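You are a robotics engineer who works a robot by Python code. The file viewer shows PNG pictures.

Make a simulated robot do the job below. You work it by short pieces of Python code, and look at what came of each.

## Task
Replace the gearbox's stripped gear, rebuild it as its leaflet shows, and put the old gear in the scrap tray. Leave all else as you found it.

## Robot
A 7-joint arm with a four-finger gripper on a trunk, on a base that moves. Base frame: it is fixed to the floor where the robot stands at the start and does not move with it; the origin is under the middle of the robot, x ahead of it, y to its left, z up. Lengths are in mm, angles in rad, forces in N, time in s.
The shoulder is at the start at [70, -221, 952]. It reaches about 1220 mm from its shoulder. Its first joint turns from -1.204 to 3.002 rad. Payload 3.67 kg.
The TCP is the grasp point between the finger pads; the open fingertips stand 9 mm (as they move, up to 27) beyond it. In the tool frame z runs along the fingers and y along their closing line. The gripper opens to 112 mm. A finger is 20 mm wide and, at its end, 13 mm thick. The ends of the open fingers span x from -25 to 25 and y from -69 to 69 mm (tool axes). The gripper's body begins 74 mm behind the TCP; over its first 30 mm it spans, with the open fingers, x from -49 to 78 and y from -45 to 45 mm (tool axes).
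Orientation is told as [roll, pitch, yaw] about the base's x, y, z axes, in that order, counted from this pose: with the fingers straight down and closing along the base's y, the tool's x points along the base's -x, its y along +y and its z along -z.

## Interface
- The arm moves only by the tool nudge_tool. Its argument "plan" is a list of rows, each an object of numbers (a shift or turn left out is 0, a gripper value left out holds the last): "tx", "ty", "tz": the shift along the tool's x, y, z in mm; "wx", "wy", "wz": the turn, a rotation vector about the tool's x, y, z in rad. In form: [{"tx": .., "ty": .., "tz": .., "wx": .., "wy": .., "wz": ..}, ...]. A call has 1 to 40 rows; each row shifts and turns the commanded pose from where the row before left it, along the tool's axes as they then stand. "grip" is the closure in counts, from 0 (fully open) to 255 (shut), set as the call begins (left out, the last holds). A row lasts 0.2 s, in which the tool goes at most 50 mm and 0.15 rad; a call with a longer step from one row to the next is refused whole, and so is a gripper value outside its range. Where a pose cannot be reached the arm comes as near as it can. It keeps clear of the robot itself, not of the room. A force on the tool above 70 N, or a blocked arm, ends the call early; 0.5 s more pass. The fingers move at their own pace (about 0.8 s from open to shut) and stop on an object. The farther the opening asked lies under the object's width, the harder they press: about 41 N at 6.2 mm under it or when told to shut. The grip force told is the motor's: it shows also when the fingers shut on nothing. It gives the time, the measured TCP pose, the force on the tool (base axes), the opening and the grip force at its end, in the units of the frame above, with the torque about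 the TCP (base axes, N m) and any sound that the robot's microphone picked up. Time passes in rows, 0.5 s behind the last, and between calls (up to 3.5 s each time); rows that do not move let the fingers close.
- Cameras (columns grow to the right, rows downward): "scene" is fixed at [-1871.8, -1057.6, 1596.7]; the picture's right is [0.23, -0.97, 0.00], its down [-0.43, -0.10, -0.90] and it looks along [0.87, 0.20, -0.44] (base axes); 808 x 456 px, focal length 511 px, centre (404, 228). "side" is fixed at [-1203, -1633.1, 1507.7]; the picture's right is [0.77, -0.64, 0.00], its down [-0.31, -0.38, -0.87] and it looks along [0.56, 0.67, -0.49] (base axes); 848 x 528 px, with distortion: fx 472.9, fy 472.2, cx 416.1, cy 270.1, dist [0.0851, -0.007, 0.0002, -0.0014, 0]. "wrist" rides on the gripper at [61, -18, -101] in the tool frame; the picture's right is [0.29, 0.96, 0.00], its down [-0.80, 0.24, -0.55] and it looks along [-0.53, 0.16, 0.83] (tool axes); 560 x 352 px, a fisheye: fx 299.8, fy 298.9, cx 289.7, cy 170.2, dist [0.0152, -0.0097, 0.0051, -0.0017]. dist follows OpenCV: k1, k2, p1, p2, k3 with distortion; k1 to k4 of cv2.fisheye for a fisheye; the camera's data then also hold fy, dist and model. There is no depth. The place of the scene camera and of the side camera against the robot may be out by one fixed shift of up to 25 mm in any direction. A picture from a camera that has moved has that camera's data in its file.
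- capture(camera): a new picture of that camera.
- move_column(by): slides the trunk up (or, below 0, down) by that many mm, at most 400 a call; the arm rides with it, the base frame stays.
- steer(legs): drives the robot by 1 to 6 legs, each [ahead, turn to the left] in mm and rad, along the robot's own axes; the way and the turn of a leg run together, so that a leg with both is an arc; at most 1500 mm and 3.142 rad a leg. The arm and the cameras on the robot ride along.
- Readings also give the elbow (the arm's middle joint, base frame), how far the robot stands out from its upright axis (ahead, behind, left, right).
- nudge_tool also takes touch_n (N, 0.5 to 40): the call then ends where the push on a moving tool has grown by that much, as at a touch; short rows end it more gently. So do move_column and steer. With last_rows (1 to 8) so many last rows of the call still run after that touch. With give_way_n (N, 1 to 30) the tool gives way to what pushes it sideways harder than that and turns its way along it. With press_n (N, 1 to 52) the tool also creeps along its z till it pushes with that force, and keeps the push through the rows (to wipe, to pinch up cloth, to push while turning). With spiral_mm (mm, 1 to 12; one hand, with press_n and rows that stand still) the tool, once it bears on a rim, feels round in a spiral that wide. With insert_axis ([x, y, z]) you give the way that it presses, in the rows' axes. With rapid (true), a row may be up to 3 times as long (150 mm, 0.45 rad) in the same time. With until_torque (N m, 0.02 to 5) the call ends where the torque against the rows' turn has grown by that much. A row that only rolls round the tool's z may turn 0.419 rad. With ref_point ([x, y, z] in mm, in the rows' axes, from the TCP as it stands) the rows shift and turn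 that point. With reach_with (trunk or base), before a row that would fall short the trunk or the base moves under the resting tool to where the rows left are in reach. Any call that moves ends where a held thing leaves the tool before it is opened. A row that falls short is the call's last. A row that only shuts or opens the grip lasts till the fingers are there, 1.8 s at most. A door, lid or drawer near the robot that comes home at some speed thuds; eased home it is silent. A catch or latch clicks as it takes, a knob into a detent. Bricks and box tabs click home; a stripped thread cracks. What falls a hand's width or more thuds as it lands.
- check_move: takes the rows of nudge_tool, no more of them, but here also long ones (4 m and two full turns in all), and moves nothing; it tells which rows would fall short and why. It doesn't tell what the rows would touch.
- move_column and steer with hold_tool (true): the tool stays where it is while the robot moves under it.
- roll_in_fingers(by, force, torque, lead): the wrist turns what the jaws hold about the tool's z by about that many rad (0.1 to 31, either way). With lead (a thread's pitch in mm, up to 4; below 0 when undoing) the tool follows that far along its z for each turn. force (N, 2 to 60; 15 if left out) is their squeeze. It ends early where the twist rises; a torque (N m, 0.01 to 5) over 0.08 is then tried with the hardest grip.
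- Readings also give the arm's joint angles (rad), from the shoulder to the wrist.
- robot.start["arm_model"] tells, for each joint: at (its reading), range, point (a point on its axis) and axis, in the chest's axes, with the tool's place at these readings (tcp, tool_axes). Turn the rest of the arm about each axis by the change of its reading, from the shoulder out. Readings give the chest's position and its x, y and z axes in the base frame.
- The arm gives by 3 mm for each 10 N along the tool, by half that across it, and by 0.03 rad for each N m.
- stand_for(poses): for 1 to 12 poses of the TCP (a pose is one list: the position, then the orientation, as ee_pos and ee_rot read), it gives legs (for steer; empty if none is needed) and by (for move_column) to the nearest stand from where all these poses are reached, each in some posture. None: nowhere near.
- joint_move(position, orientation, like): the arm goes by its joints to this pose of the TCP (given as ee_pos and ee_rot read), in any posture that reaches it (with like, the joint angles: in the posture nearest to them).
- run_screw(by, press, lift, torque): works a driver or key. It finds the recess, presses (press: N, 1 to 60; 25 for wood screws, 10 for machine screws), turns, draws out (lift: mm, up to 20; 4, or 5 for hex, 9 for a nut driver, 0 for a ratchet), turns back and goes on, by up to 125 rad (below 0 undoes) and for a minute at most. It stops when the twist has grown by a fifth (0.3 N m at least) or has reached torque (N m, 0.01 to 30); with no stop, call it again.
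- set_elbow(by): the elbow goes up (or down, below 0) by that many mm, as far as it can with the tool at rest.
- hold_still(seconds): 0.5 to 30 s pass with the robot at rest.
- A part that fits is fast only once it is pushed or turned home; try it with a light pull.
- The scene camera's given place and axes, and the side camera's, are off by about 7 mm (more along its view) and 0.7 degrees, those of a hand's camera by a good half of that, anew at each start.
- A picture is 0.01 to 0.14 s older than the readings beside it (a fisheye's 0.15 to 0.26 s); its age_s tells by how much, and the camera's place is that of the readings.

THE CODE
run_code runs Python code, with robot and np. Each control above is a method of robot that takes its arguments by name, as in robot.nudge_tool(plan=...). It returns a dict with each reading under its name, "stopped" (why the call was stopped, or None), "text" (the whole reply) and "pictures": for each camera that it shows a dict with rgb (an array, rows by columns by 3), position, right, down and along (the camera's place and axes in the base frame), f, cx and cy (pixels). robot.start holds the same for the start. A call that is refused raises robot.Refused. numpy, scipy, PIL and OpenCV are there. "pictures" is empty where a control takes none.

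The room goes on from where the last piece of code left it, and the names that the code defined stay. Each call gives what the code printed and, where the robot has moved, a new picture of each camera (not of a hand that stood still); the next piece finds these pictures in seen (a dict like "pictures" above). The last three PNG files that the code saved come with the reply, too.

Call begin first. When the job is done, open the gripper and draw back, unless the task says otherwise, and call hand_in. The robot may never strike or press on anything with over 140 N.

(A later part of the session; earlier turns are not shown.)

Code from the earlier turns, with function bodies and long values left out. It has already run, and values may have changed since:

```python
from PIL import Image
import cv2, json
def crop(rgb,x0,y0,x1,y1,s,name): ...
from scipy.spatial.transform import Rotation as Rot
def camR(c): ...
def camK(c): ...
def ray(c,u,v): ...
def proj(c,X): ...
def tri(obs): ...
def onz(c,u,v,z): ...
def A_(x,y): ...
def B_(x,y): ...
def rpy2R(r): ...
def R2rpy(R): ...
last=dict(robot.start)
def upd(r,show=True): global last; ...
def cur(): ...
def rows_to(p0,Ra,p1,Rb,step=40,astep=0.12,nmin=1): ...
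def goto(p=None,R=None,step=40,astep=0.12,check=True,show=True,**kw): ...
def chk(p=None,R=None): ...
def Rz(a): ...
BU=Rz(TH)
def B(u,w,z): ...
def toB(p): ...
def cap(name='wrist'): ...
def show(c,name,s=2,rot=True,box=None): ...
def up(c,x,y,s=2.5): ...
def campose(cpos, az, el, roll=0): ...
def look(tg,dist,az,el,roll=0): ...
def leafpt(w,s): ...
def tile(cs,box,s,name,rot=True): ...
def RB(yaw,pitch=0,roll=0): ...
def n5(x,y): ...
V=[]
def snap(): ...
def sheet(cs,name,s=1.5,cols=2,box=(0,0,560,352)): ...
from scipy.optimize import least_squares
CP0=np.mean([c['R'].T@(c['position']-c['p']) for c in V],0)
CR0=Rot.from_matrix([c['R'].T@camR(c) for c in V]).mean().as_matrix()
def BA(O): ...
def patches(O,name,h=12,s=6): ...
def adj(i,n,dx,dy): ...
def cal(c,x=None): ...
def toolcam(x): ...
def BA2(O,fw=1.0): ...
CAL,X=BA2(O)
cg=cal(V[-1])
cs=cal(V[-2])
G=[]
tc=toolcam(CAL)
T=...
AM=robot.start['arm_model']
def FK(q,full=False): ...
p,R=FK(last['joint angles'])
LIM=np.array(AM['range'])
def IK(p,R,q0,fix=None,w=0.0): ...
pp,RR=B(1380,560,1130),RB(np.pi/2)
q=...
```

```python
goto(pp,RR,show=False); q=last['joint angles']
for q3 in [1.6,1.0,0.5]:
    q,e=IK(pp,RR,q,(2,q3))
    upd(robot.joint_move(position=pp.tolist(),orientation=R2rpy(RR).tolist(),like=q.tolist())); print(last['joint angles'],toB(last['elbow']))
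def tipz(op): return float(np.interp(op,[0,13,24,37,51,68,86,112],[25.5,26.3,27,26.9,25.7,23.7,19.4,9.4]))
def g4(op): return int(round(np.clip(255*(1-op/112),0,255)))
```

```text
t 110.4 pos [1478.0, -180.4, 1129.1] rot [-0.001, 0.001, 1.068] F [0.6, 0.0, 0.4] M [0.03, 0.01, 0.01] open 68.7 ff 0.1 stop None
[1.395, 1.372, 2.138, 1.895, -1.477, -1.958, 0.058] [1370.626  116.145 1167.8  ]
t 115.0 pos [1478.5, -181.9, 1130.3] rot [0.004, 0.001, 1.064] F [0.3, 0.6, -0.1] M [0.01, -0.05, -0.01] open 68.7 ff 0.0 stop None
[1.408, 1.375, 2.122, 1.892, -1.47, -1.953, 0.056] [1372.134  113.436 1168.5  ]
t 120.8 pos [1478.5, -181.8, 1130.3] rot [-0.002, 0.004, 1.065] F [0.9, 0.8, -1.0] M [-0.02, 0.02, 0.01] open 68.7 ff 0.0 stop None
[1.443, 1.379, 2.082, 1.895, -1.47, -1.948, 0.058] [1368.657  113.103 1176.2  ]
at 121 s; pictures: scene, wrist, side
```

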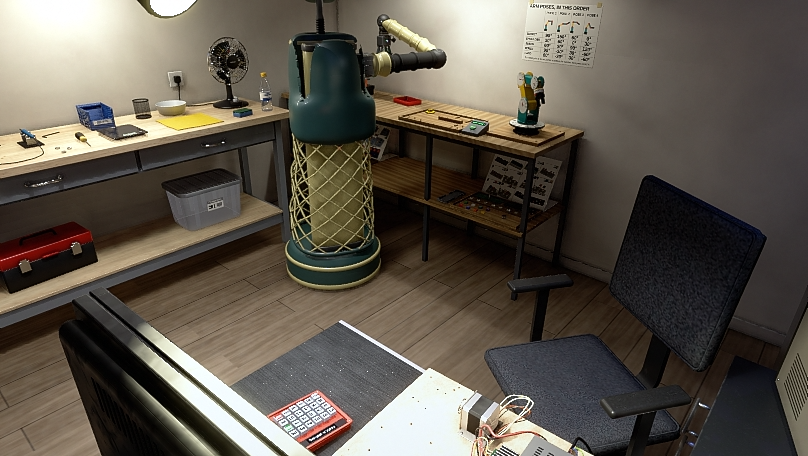

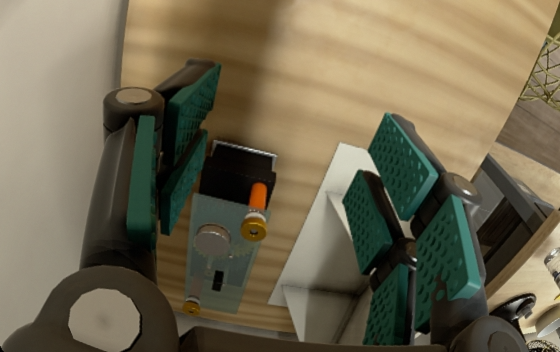

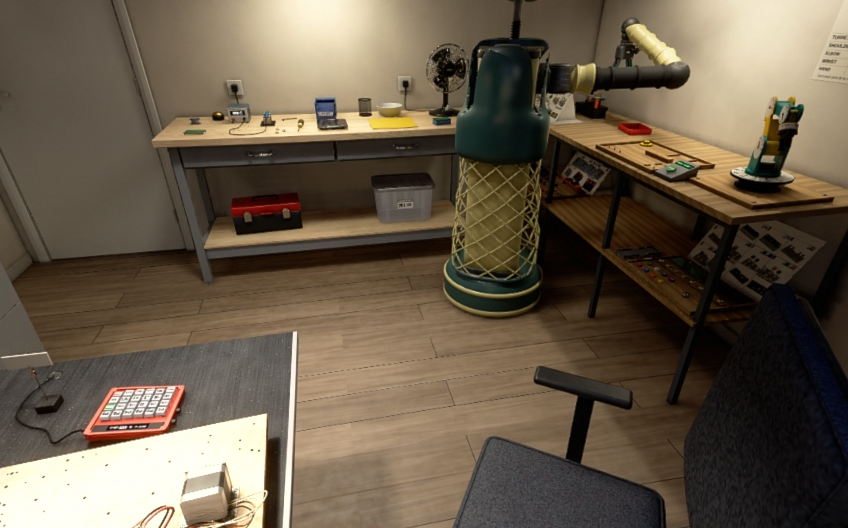

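```python
goto(B(1400,740,1090),RB(np.pi/2),grip=0); print(last['joint angles'],toB(last['elbow']),last['chest position'])
upd(robot.set_elbow(by=250)); print(last['joint angles'],toB(last['elbow']),last['chest position'])
```

```text
t 122.4 pos [1585.0, -33.8, 1092.5] rot [0.003, -0.003, 1.065] F [0.8, -0.4, 1.0] M [-0.01, -0.03, 0.0] open 111.7 ff 0.0 stop None
    ["joints allow a turn about the tool's z of: [2.967, -2.967]"]
[1.518, 1.056, 1.925, 1.566, -1.597, -1.874, 0.03] [1379.517  283.378 1171.6  ] [680.3, -79.2, 1171.1]
t 125.4 pos [1585.0, -33.6, 1092.3] rot [0.002, -0.005, 1.065] F [0.3, -0.4, 0.7] M [0.02, -0.02, -0.02] open 111.7 ff 0.0 stop None
[1.518, 1.058, 1.923, 1.567, -1.597, -1.873, 0.03] [1378.227  280.142 1169.1  ] [680.5, -78.9, 1171.1]
at 125 s; pictures: scene, wrist, side
```

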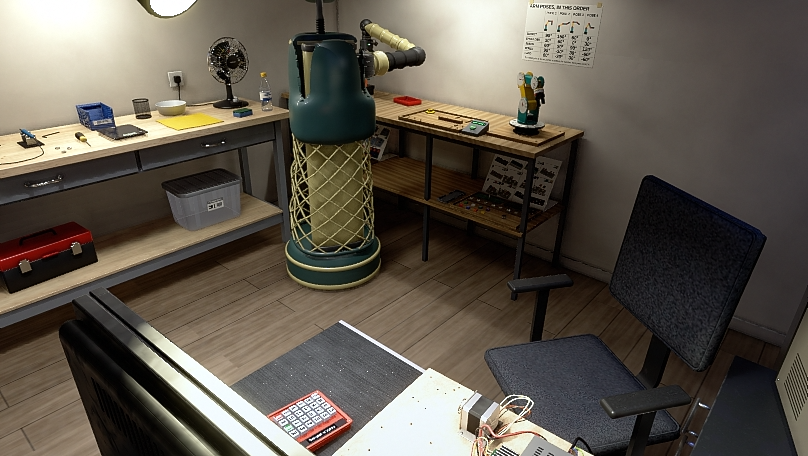

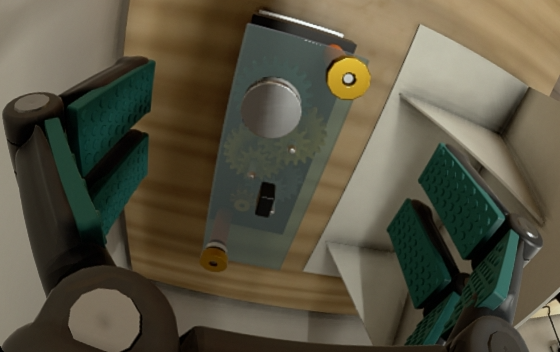

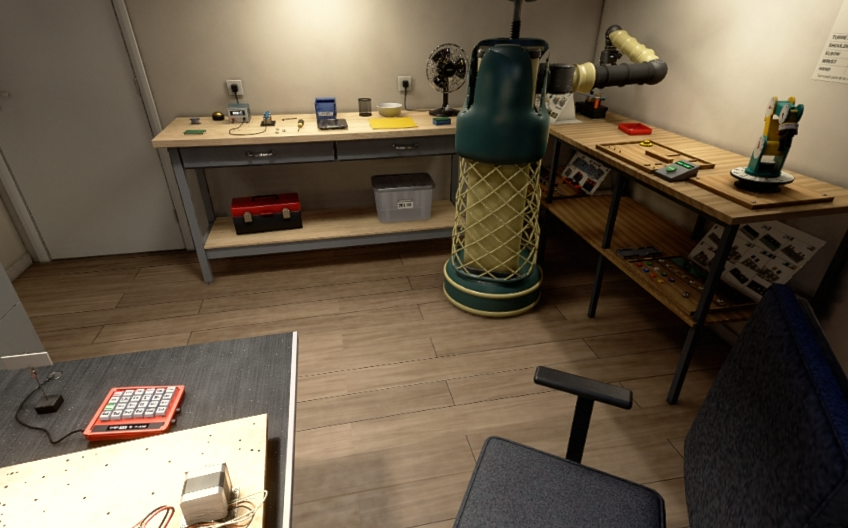

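```python
def settle_snap():
    robot.hold_still(seconds=1.0); return snap()
c=settle_snap()
goto(B(1400,640,1060),RB(np.pi/2),show=False)
p,R=look([1392,735,990],175,np.pi/2,0.12); print(toB(p)); chk(p,R)
goto(p,R); print(last['joint angles'],toB(last['elbow'])); c=settle_snap(); show(c,'a.png',4,True,(130,20,430,300)); print(len(V)-1)
```

```text
[1392.338  679.394  993.922]
every row is in reach
t 130.7 pos [1543.4, -81.7, 993.4] rot [0.327, -0.818, 0.635] F [-0.1, 0.5, -0.9] M [0.0, -0.02, -0.02] open 111.7 ff 0.1 stop None
    ["joints allow a turn about the tool's z of: [2.618, -3.142]"]
[1.281, 1.55, 1.805, 2.004, -1.573, -0.656, 0.257] [1345.808   31.604 1161.4  ]
20
at 133 s; pictures: scene, wrist, side, a.png
```

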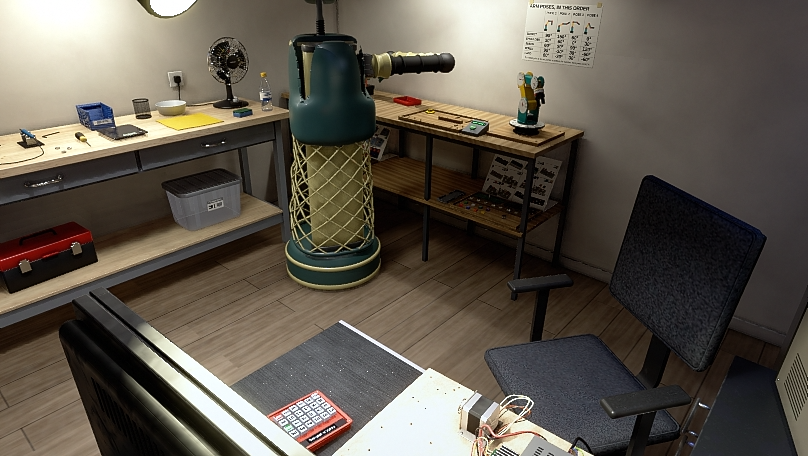

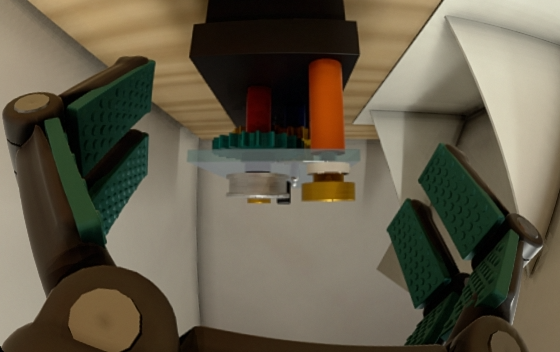

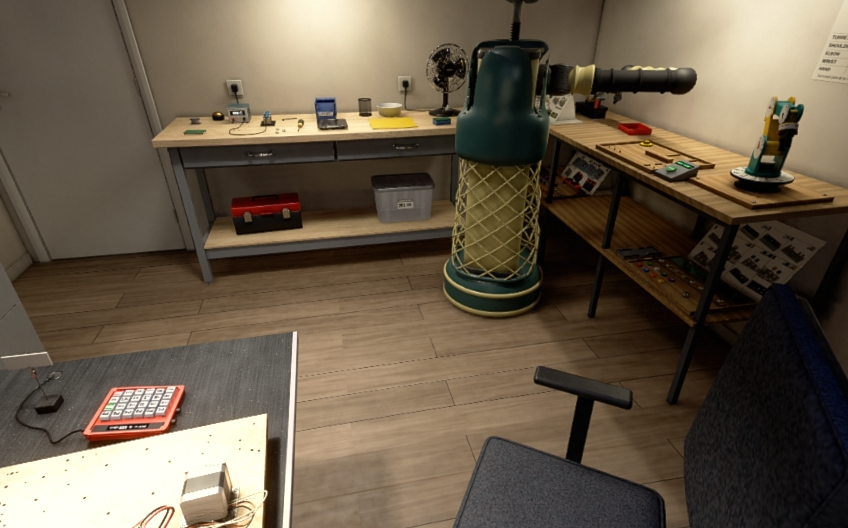

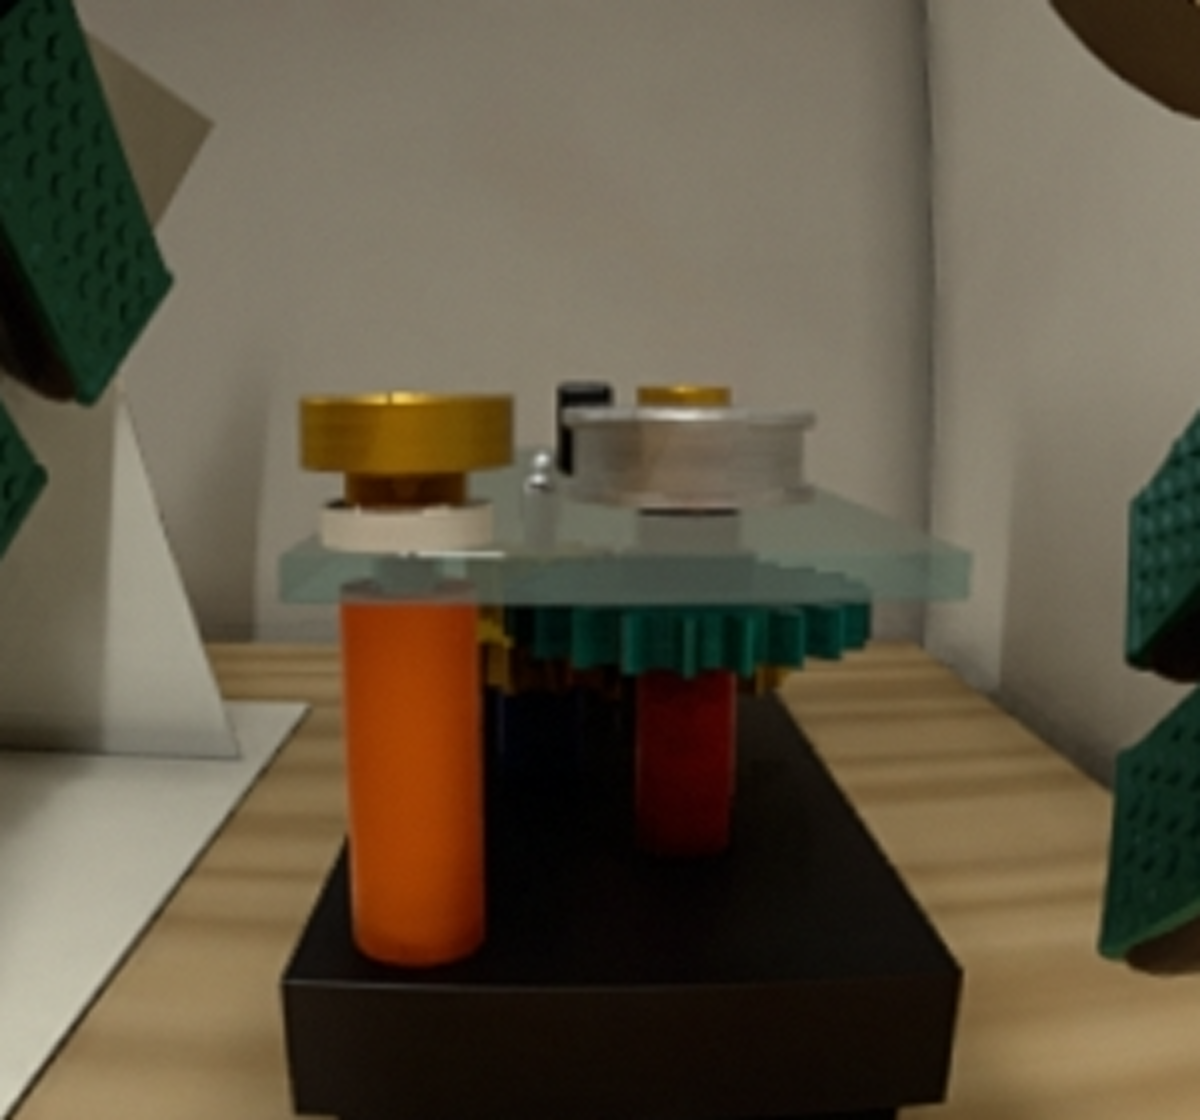

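```python
c=cal(V[20])
def px(x,y,box=(130,20,430,300),s=4): return (box[2]-1-((x+.5)/s-.5), box[3]-1-((y+.5)/s-.5))
def onw(c,uv,w):
    o,d=ray(c,*uv);o=toB(o);d=toB(d);return o+d*(w-o[1])/d[1]
for n,xy,w in [('nut L',(300,398),724),('nut R',(514,398),724),('nut top front',(405,397),711),('nut bot front',(405,475),711),('neck L',(345,490),724),('neck R',(468,490),724),('wash L',(321,520),724),('wash R',(494,520),724),('wash top front',(405,510),713.5),('wash bot',(405,553),713.5),('cover top L',(279,556),710),('cover bot L',(280,602),710),('cover top R',(971,553),710),('pillar L',(342,610),724),('pillar R',(478,610),724),('pillar foot',(418,966),716),('base top L',(284,985),708),('base top R',(961,970),708),('pul L',(562,413),760),('pul R',(817,413),760),('pul top front',(690,416),741),('pul bot front',(690,510),741),('pul groove R',(803,460),760),('hub L',(637,530),760),('hub R',(738,530),760),('og top front',(688,617),730),('og bot',(688,675),730),('og R',(870,620),760),('red foot',(682,856),753),('red L',(637,760),760),('red R',(733,760),760),('handle top L',(558,384),825),('handle top R',(612,384),825),('handle bot',(560,474),825),('s3 top',(537,470),791),('s1 top',(541,449),854),('nutB top',(684,387),921),('nBL',(638,392),921),('nBR',(730,392),921)]:
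    print(n,onw(c,px(*xy),w).round(1))
```

```text
nut L [1354.3  724.  1004.4]
nut R [1381.7  724.  1004. ]
nut top front [1369.7  711.  1004.4]
nut bot front [1369.5  711.   995.4]
neck L [1360.   724.   992.5]
neck R [1375.8  724.   992.4]
wash L [1356.7  724.   988.6]
wash R [1379.   724.   988.6]
wash top front [1369.1  713.5  991. ]
wash bot [1369.   713.5  985.9]
cover top L [1354.5  710.   986. ]
cover bot L [1354.4  710.   980.5]
cover top R [1436.5  710.   985.9]
pillar L [1359.2  724.   976.9]
pillar R [1376.8  724.   976.9]
pillar foot [1368.4  716.   930.1]
base top L [1352.1  708.   930.7]
base top R [1439.   708.   931.5]
pul L [1387.6  760.  1001.2]
pul R [1427.8  760.  1001.2]
pul top front [1405.6  741.  1001.2]
pul bot front [1405.7  741.   987.9]
pul groove R [1425.6  760.   993.8]
hub L [1399.3  760.   982.7]
hub R [1415.3  760.   982.6]
og top front [1404.4  730.   974.7]
og bot [1404.5  730.   966.7]
og R [1437.3  760.   967.8]
red foot [1406.6  753.   930.6]
red L [1399.6  760.   944.9]
red R [1415.3  760.   944.6]
handle top L [1386.6  825.  1005.6]
handle top R [1397.9  825.  1005.6]
handle bot [1386.9  825.   986.6]
s3 top [1382.9  791.   990. ]
s1 top [1382.4  854.   990.3]
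nutB top [1422.6  921.  1004.5]
nBL [1409.2  921.  1003.1]
nBR [1436.1  921.  1003.1]
at 133 s; pictures: none, as the robot has not moved
```

```python
from scipy.ndimage import map_coordinates, gaussian_filter
from scipy.optimize import minimize
def tcp(c):
    Rt=Rot.from_matrix(camR(c)).as_matrix()@CR0.T
    return c['position']-Rt@CP0,Rt
def tcpB(c): return toB(tcp(c)[0])
def ortho(c,cen,z,half=40,s=8,gain=1.0,circ=(),grid=10,mark=True):
    # top view, picture right = +u, up = +w
    cc=cal(c); n=int(2*half*s); g=(np.arange(n)+.5)/s-half
    U,W=np.meshgrid(cen[0]+g,cen[1]-g); Xs=np.c_[U.ravel(),W.ravel(),np.full(U.size,z)]@BU.T
    uv=proj(cc,Xs).astype(np.float32).reshape(n,n,2)
    im=cv2.remap(c['rgb'],uv[...,0],uv[...,1],cv2.INTER_CUBIC); im=np.clip(im*float(gain),0,255).astype(np.uint8)
    def P_(u,w): return (int(round((u-cen[0]+half)*s-.5)),int(round((cen[1]-w+half)*s-.5)))
    if grid:
        for u in np.arange(np.ceil((cen[0]-half)/grid)*grid,cen[0]+half,grid):
            x=P_(u,0)[0]; cv2.line(im,(x,0),(x,8),(0,255,255),1); cv2.putText(im,str(int(u)),(x-16,20),0,.38,(0,255,255),1)
        for w in np.arange(np.ceil((cen[1]-half)/grid)*grid,cen[1]+half,grid):
            y=P_(0,w)[1]; cv2.line(im,(0,y),(8,y),(0,255,255),1); cv2.putText(im,str(int(w)),(10,y+4),0,.38,(0,255,255),1)
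    for (u,w,r) in circ:
        for a in np.linspace(0,2*np.pi,max(12,int(r*3)),endpoint=False): cv2.circle(im,P_(u+r*np.cos(a),w+r*np.sin(a)),1,(255,0,0),-1)
        cv2.drawMarker(im,P_(u,w),(255,0,0),cv2.MARKER_CROSS,8,1)
    if mark:
        p,R=tcp(c); q=toB(p+R[:,2]*(z-p[2])/R[2,2]); cv2.drawMarker(im,P_(q[0],q[1]),(0,255,0),cv2.MARKER_TILTED_CROSS,12,1)
    return im
def save(ims,name='a.png'):
    if not isinstance(ims,list): ims=[ims]
    h=max(i.shape[0] for i in ims); Image.fromarray(np.hstack([np.pad(i,((0,h-i.shape[0]),(0,0),(0,0))) for i in ims])).save(name)
def fitcirc(c,cen,z,r,search=3,arc=None,freer=False):
    cc=cal(c); im=gaussian_filter(c['rgb'].astype(float),(.5,.5,0))
    a=np.linspace(0,2*np.pi,90,endpoint=False) if arc is None else np.radians(np.concatenate([np.arange(x,y,4.) for x,y in arc]))
    def samp(u,w,rr):
        uv=proj(cc,np.c_[u+rr*np.cos(a),w+rr*np.sin(a),np.full(a.size,z)]@BU.T)
        return np.array([map_coordinates(im[...,k],[uv[:,1],uv[:,0]],order=1,mode='nearest') for k in range(3)])
    def cost(x):
        rr=x[2] if len(x)>2 else r
        d=np.linalg.norm(samp(x[0],x[1],rr+.4)-samp(x[0],x[1],rr-.4),axis=0); return -np.mean(np.sqrt(d))
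    g=np.arange(-search,search+.01,.5); best=min(((cost([cen[0]+i,cen[1]+j]),cen[0]+i,cen[1]+j) for i in g for j in g))
    x0=np.array(list(best[1:])+([r] if freer else []))
    s=minimize(cost,x0,method='Nelder-Mead',options=dict(initial_simplex=np.vstack([x0,x0+np.eye(len(x0))*.3]),xatol=.02))
    return s.x
def axis_at(c,z):
    p,R=tcp(c); return toB(p+R[:,2]*(z-p[2])/R[2,2])
def snap():
    r=upd(robot.hold_still(seconds=1.0),False); c=dict(cap()); c['p'],c['R']=cur(); c['q']=list(r['joint angles']); c['open']=r['opening']; V.append(c); return c
def go(u,w,z,yaw,c=None,**kw):
    # straight move to a bench pose, from the camera-based estimate of the present pose
    c=cap() if c is None else c
    p0,Ra=tcp(c); step=kw.pop('step',40); astep=kw.pop('astep',0.12); sh=kw.pop('show',True)
    rows=rows_to(p0,Ra,B(u,w,z),RB(yaw) if np.isscalar(yaw) else yaw,step,astep)
    for i in range(0,len(rows),40):
        r=upd(robot.nudge_tool(plan=rows[i:i+40],**kw),False)
        if sh or r['stopped']: rep()
        if r['stopped']: break
    return r
def rep():
    r=last; ex=[l for l in r['text'].split('\n') if l.strip() and not any(l.startswith(k) for k in ['time_s','ee_pos','ee_rot','force:','moment','opening','finger_force','joint angles','elbow','trunk travel','robot x','stands out','chest','joints allow'])]
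    print('B',toB(r['ee_pos']).round(1),'rpy',R2rpy(BU.T@cur()[1]).round(3),'F',toB(r['force']).round(1),'M',toB(r['moment']).round(2),'op',r['opening'],'ff',r['finger_force'],'elb',int(r['elbow'][2]),'stop',r['stopped'],ex or '')
def grip(g,n=1):
    r=upd(robot.nudge_tool(plan=[{}]*n,grip=int(g)),False); rep(); return r
def dz(d,step=5,**kw):
    n=max(1,int(np.ceil(abs(d)/step))); r=upd(robot.nudge_tool(plan=[{'tz':-d/n}]*n,**kw),False); rep(); return r
PU=np.array([1408.3,759.7]); NA=np.array([1369.0,724.1]); NB=np.array([1423.1,920.9])
YP=np.radians(40)
go(1400,650,1070,np.pi/2)
go(*PU,1070,YP,grip=g4(56))
go(*PU,1040,YP); c=snap(); print(tcpB(c))
f=fitcirc(c,PU,1001,20,freer=True); print(f)
save([ortho(c,PU,1001,50,8,1.3,[f])])
```

```text
B [1401.1  649.9 1070.9] rpy [ 0.003 -0.005  1.571] F [-0.  -0.1  0.1] M [ 0.02 -0.01  0.  ] op 111.7 ff 0.1 elb 1165 stop None 
B [1410.   760.1 1068.2] rpy [-0.004  0.002  0.7  ] F [-0.5 -0.3  0.4] M [-0.   -0.04 -0.01] op 55.8 ff 0.0 elb 1184 stop None 
B [1407.9  758.  1043.2] rpy [-0.004  0.002  0.698] F [ 0.5 -0.1  0.8] M [-0.01 -0.    0.  ] op 55.8 ff 0.3 elb 1172 stop None 
[1408.674  759.79  1040.834]
[1407.953  758.585   19.094]
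at 139 s; pictures: scene, wrist, side, a.png
```

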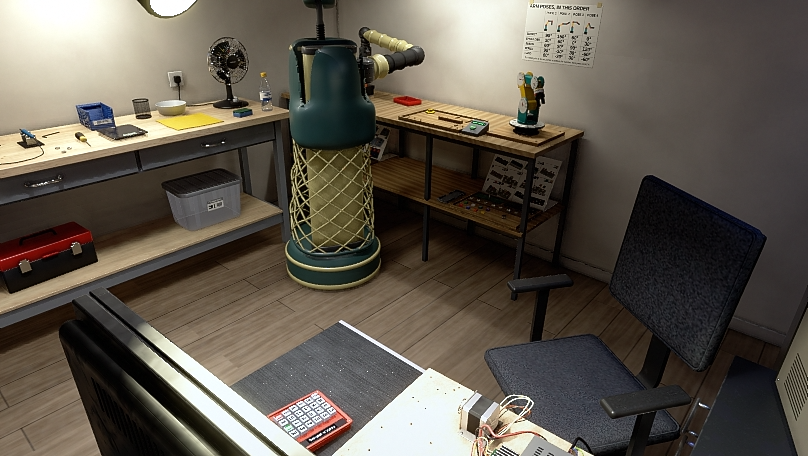

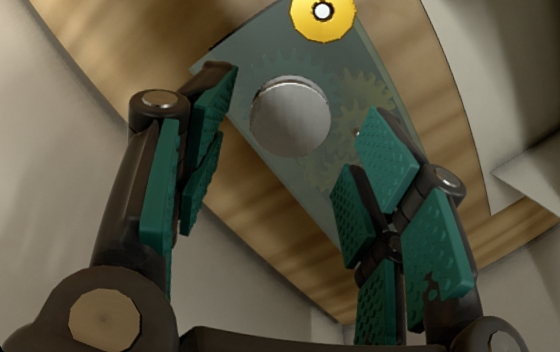

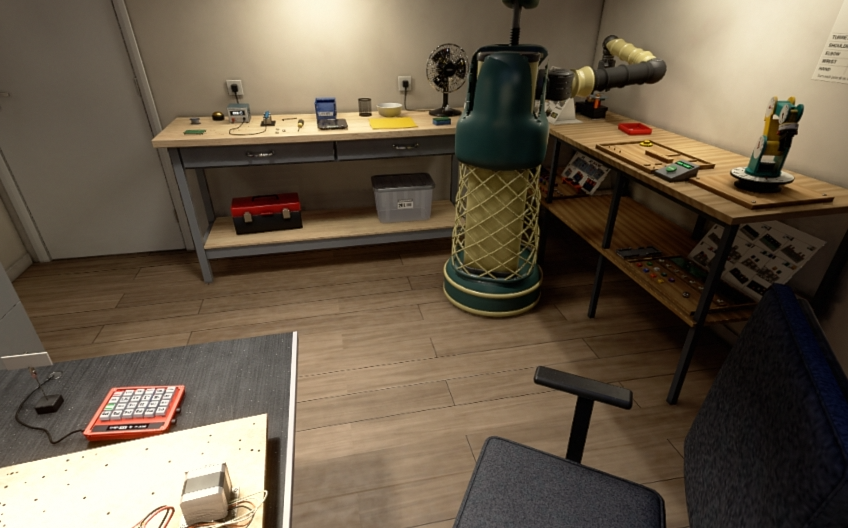

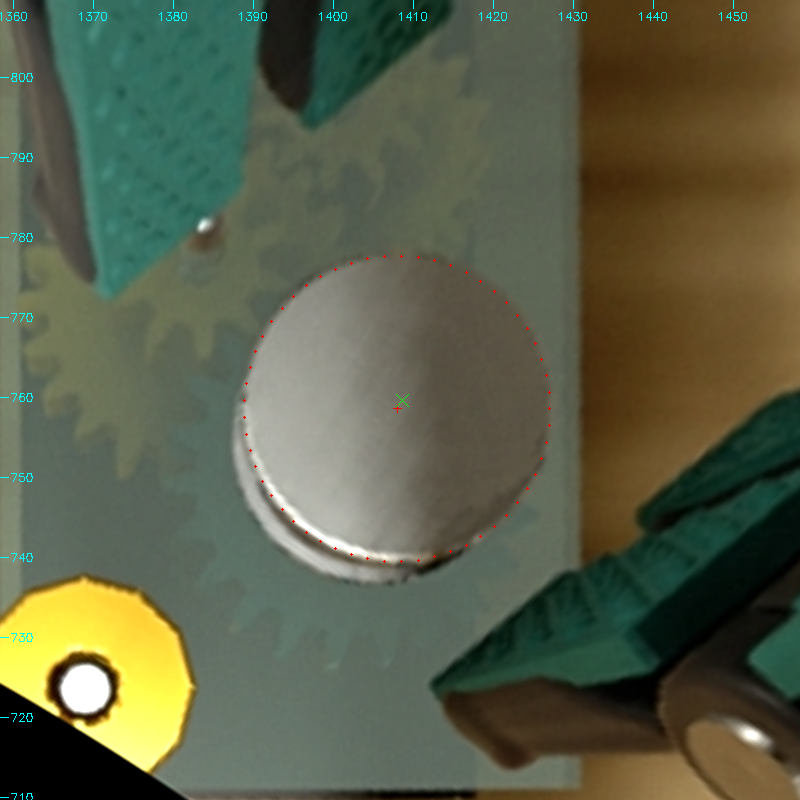

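```python
PU=np.array([1408.1,759.2])
go(*PU,1018.3,YP,c,step=4,touch_n=5)
c=snap(); print(tcpB(c)); a=c
grip(255,3)
c=snap(); print(tcpB(c)); b=c
for i in range(4):
    dz(2,1)
    if last['force'][2]<-30 or last['stopped']: break
c=snap(); print(tcpB(c))
sheet([a,b,c],'a.png',2,3,(150,0,450,260))
```

```text
B [1407.6  760.2 1019.6] rpy [ 0.004 -0.002  0.699] F [-0.6  0.1 -0.2] M [-0.03 -0.01 -0.01] op 55.8 ff 0.0 elb 1170 stop None 
[1408.195  759.28  1018.903]
B [1408.2  758.7 1020.2] rpy [0.004 0.    0.699] F [0.7 0.  1.6] M [-0.04  0.05  0.05] op 38.2 ff 41.2 elb 1170 stop None ['mean force: [-0.23, -0.28, 1.16]']
[1407.984  759.41  1018.635]
B [1406.7  758.9 1020.9] rpy [0.004 0.    0.699] F [-0.2 -0.5 -1.5] M [ 0.    0.   -0.01] op 38.2 ff 40.7 elb 1170 stop None 
B [1408.   759.6 1020.6] rpy [ 0.006 -0.002  0.699] F [ 0.   2.  -5.2] M [0.08 0.01 0.04] op 38.2 ff 40.7 elb 1170 stop None 
B [1407.9  760.2 1024.1] rpy [ 0.004 -0.002  0.699] F [-0.1 -0.8 -0.4] M [-0.02 -0.01 -0.01] op 38.2 ff 40.9 elb 1170 stop None ['heard: pop']
B [1408.6  758.7 1025.7] rpy [ 0.004 -0.002  0.699] F [ 0.  -1.3 -1. ] M [-0.01  0.02  0.01] op 38.2 ff 40.8 elb 1170 stop None 
[1408.38   759.278 1025.609]
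at 147 s; pictures: scene, wrist, side, a.png
```

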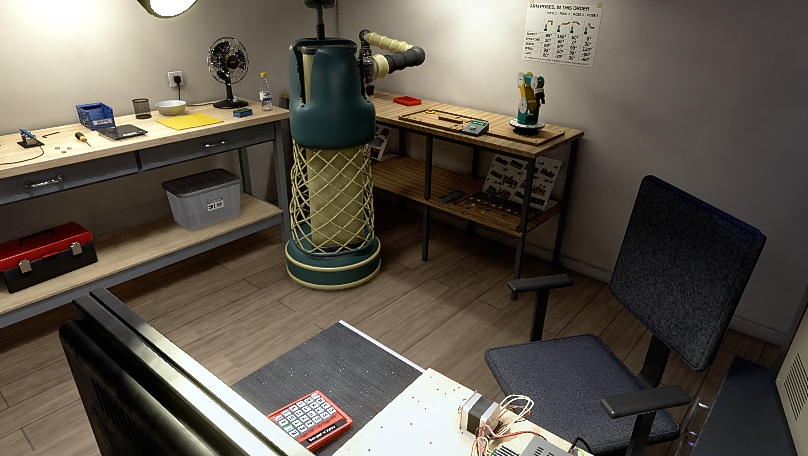

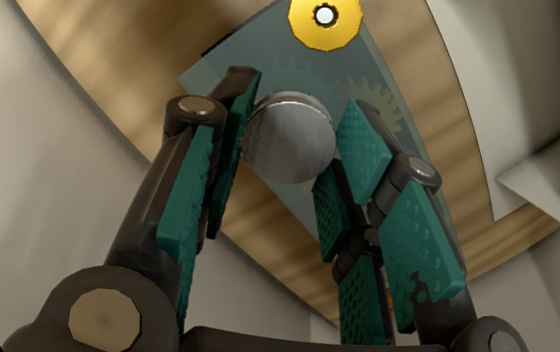

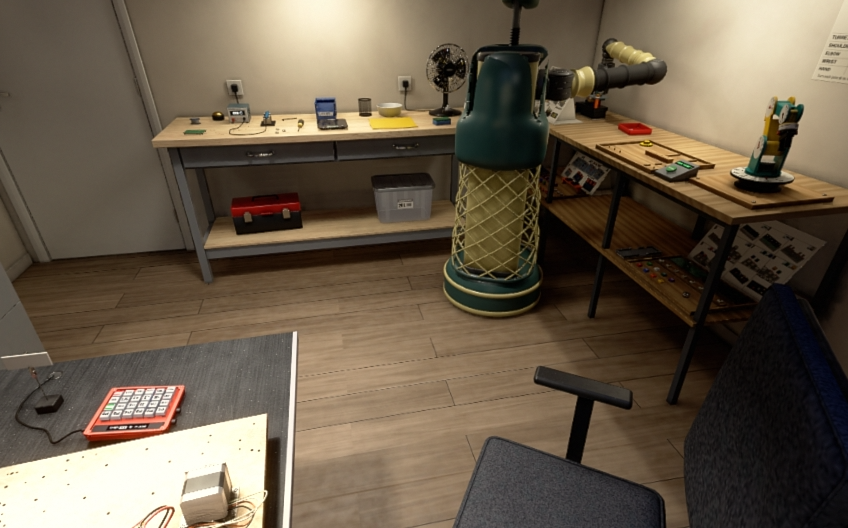

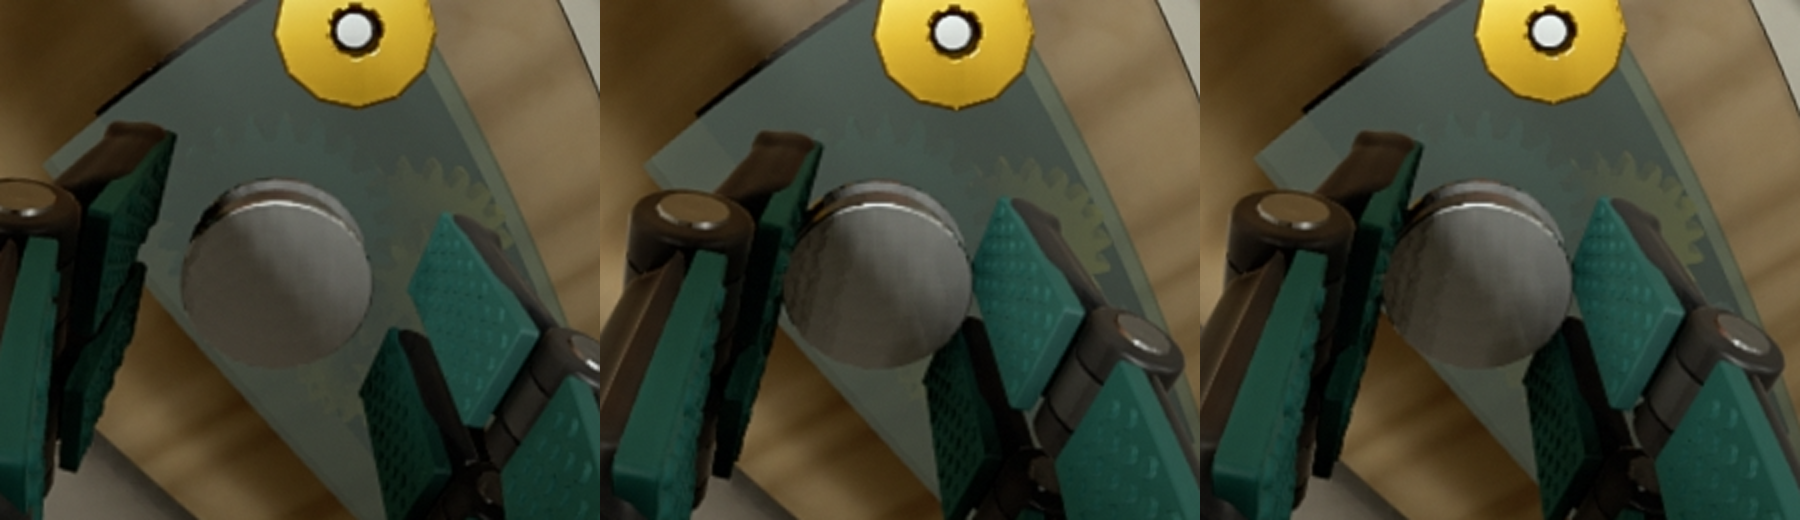

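```python
dz(12,3); dz(30,10)
cP=snap()
SP={'pulley':(1490,605),'nA':(1385,535),'wA':(1455,535),'nB':(1350,610),'wB':(1420,610)}
go(*SP['pulley'],1065,np.pi/2)
go(*SP['pulley'],910,np.pi/2,step=30)
dz(-25,2,touch_n=3)
c=snap(); print(tcpB(c))
save([ortho(cP,PU,1000,50,6,1.3)])
```

```text
B [1408.4  759.7 1038.7] rpy [ 0.006 -0.002  0.699] F [ 0.2 -0.6 -1.7] M [0.06 0.02 0.04] op 38.2 ff 40.4 elb 1172 stop None 
B [1406.8  757.8 1068.7] rpy [ 0.006 -0.002  0.699] F [-0.3 -0.5  0.6] M [-0.   -0.01  0.01] op 38.2 ff 40.7 elb 1189 stop None 
B [1490.9  606.  1063.6] rpy [0.004 0.002 1.565] F [ 0.2  0.2 -0.3] M [ 0.02 -0.02  0.  ] op 38.2 ff 41.1 elb 1174 stop None 
B [1488.5  606.2  912. ] rpy [-0.004 -0.003  1.569] F [-0.8 -0.4  0.2] M [-0.02  0.01  0.01] op 38.2 ff 40.4 elb 1148 stop None 
B [1490.6  605.2  892.4] rpy [-0.002 -0.003  1.569] F [ 0.1  0.  -0.3] M [-0.01 -0.02  0.  ] op 38.2 ff 40.4 elb 1148 stop stopped in row 12: the force on the tool changed by as much as was asked; the commanded pose now lies on the row's line, as far along as the tool got ["stopped in row 12: the force on the tool changed by as much as was asked; the commanded pose now lies on the row's line, as far along as the tool got"]
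[1490.176  605.041  890.976]
at 159 s; pictures: scene, wrist, side, a.png
```

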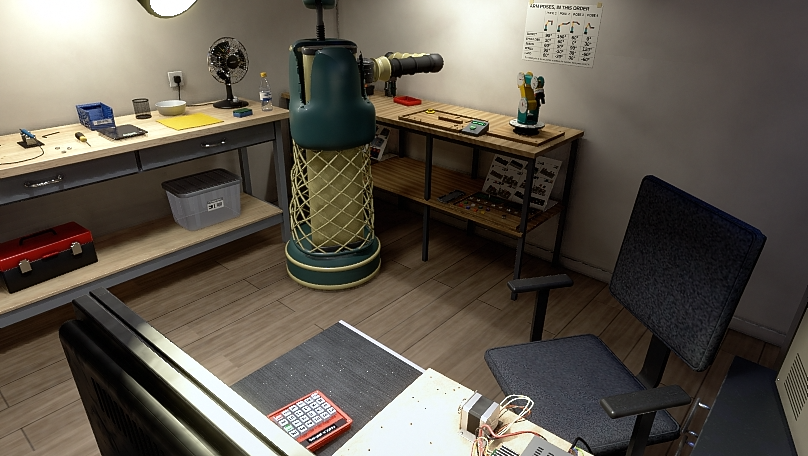

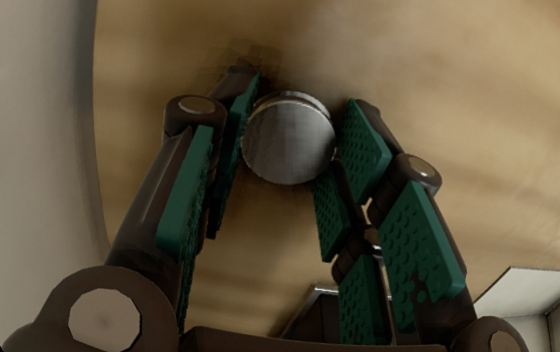

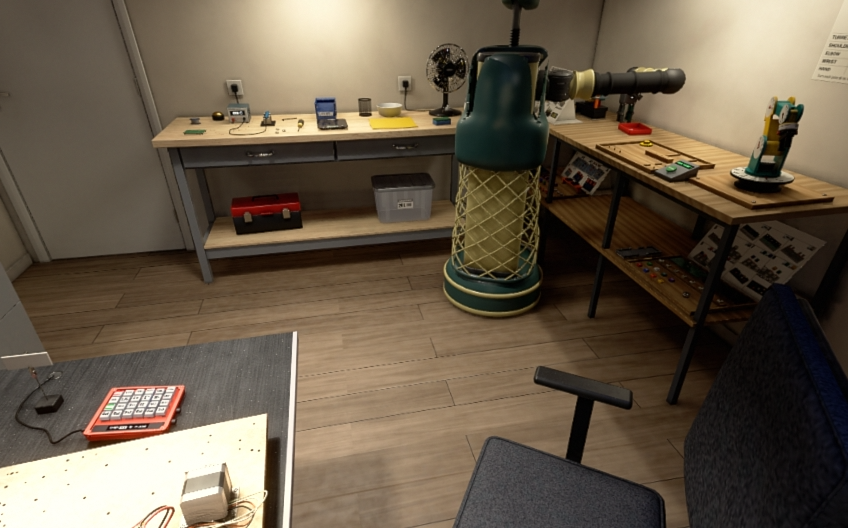

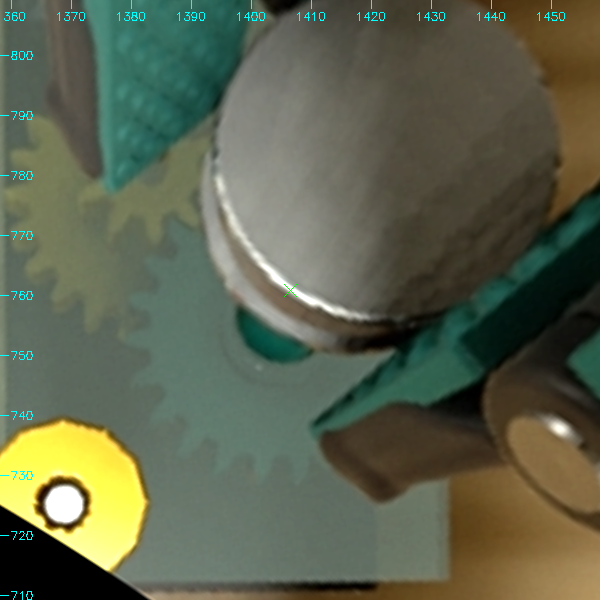

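```python
ZB=860.8
def rep():
    r=last; ex=[l for l in r['text'].split('\n') if l.strip() and not any(l.startswith(k) for k in ['time_s','ee_pos','ee_rot','force:','moment','opening','finger_force','joint angles','elbow','trunk travel','robot x','stands out','chest','joints allow'])]
    print('B',toB(r['ee_pos']).round(1),'rpy',R2rpy(BU.T@cur()[1]).round(3),'F',toB(r['force']).round(1),'M',toB(r['moment']).round(2),'op',r['opening'],'ff',r['finger_force'],'elb',int(r['elbow'][2]),[e[:200].replace("; the commanded pose now lies on the row's line, as far along as the tool got",'') for e in ex] or '')
grip(g4(54),2); dz(40,10); cp_=snap(); fp=fitcirc(cp_,SP['pulley'],ZB+13,19.3,freer=True); print(fp)
go(*SP['pulley'],1060,np.pi/2,show=False)
go(*NA,1060,np.pi/2,grip=g4(44),show=False)
go(*NA,1040,np.pi/2); c=snap(); print(tcpB(c))
f=fitcirc(c,NA,1004.4,13.5,freer=True); print(f, axis_at(c,1000), f[:2]-axis_at(c,1000)[:2])
save([ortho(c,NA+[15,15],1004.4,45,8,1.2,[f]),ortho(cp_,SP['pulley'],ZB+13,40,6,1.2,[fp])])
```

```text
B [1489.4  605.3  891.9] rpy [-0.001 -0.002  1.57 ] F [ 0.3 -0.7  0.5] M [-0.01 -0.    0.  ] op 53.5 ff 0.0 elb 1148 ['mean force: [0.01, -0.12, -0.14]']
B [1488.3  604.6  931.3] rpy [-0.001 -0.002  1.57 ] F [ 0.2 -0.7  0.7] M [-0.    0.02 -0.01] op 53.5 ff 0.0 elb 1163 
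[1489.344  605.784   19.349]
B [1367.8  725.6 1040.7] rpy [0.006 0.003 1.571] F [-0.4 -0.3 -0.1] M [ 0.   -0.02  0.01] op 43.7 ff 0.1 elb 1211 
[1367.945  725.    1040.416]
[1368.587  722.809   13.433] [1367.694  724.893 1000.   ] [ 0.893 -2.084]
at 167 s; pictures: scene, wrist, side, a.png
```

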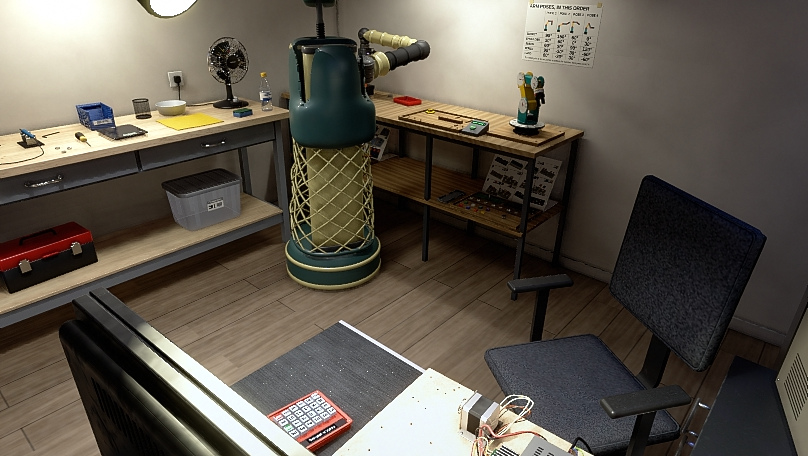

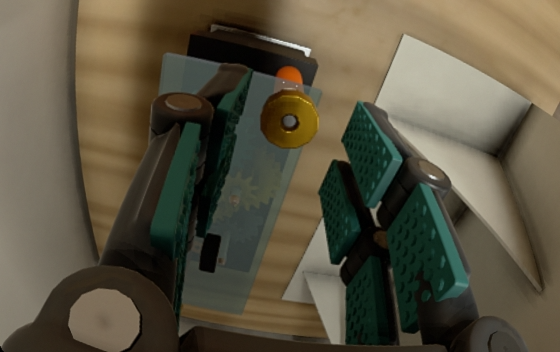

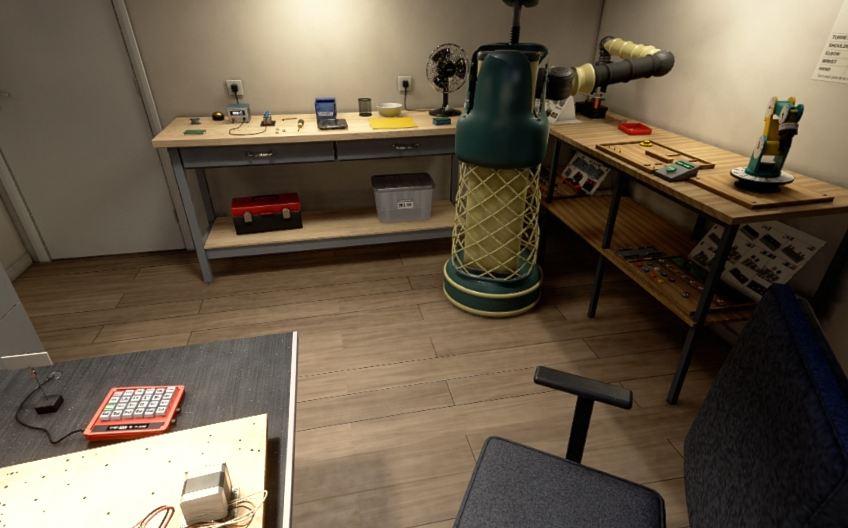

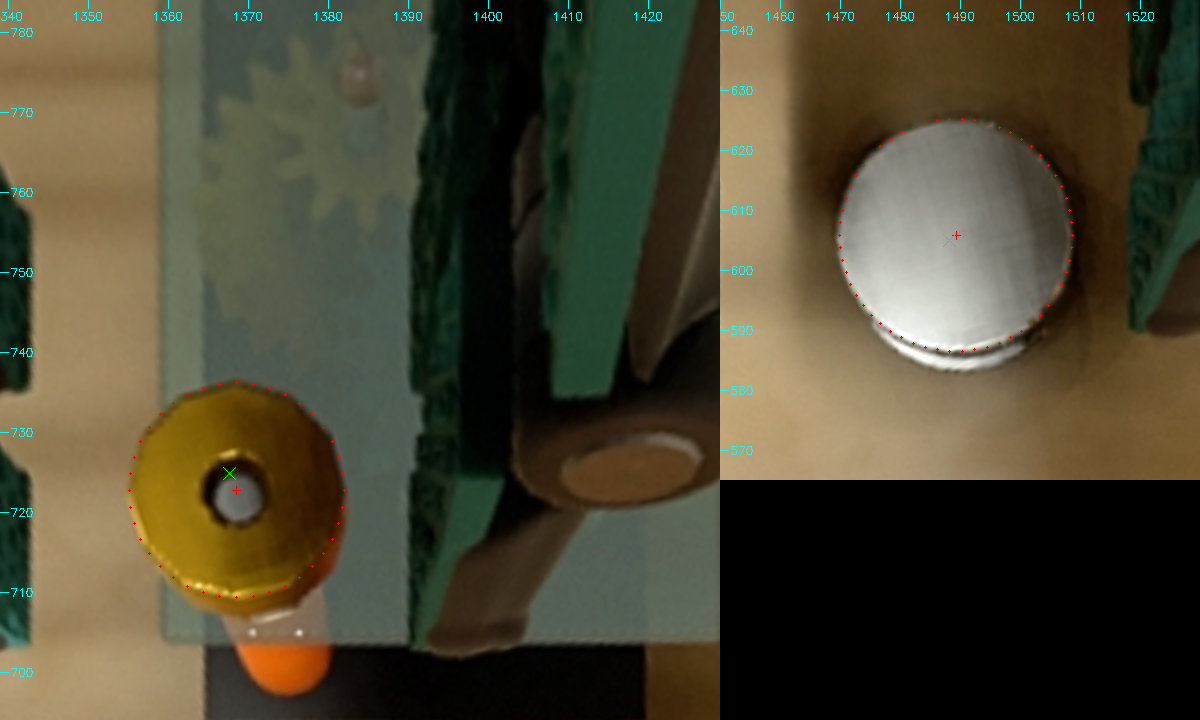

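```python
go(f[0],f[1]+0.4,1020.5,np.pi/2,c,step=4,touch_n=5)
c=snap(); f=fitcirc(c,NA,1004.4,13.5,freer=True); print(tcpB(c),f,f[:2]-axis_at(c,1000)[:2]); a=c
grip(255,3)
for i in range(6):
    upd(robot.nudge_tool(plan=[{'wz':-0.03}]),False); rep()
    if abs(last['moment'][2])>0.7: break
b=snap()
sheet([a,b],'a.png',2.5,2,(150,0,450,260))
```

```text
B [1367.7  723.5 1022.6] rpy [ 0.001 -0.002  1.572] F [-0.6  0.6 -0.7] M [-0.05  0.02  0.01] op 43.7 ff 0.1 elb 1205 
[1367.39   723.763 1021.761] [1367.785  722.504   13.404] [ 0.363 -1.306]
B [1367.3  723.1 1022.2] rpy [ 0.002 -0.002  1.572] F [-0.  -2.4  0.4] M [0.01 0.   0.05] op 23.7 ff 41.5 elb 1205 ['mean force: [-0.78, -0.44, 0.31]']
B [1367.3  723.1 1022.2] rpy [0.002 0.    1.592] F [-1.4 -2.7 -0.1] M [ 0.01 -0.03 -0.16] op 23.7 ff 40.5 elb 1205 
B [1367.3  723.1 1022.2] rpy [ 0.004 -0.001  1.624] F [-1.  -2.7 -1. ] M [-0.01 -0.07 -0.13] op 23.7 ff 40.4 elb 1205 
B [1367.3  723.1 1022.2] rpy [ 0.001 -0.002  1.656] F [-1.  -1.8 -0.5] M [-0.   -0.01 -0.13] op 23.7 ff 41.0 elb 1205 
B [1367.3  723.1 1022.2] rpy [0.002 0.    1.69 ] F [-0.  -3.   0.3] M [-0.01 -0.03 -0.09] op 23.7 ff 40.9 elb 1205 
B [1367.3  723.1 1022.2] rpy [-0.001 -0.002  1.72 ] F [-0.9 -3.   1.3] M [-0.02 -0.   -0.14] op 23.7 ff 40.9 elb 1205 
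B [1367.3  723.1 1022.3] rpy [ 0.001 -0.002  1.743] F [-0.3 -3.2  0.3] M [-0.03 -0.04 -0.07] op 23.7 ff 40.2 elb 1205
at 174 s; pictures: scene, wrist, side, a.png
```

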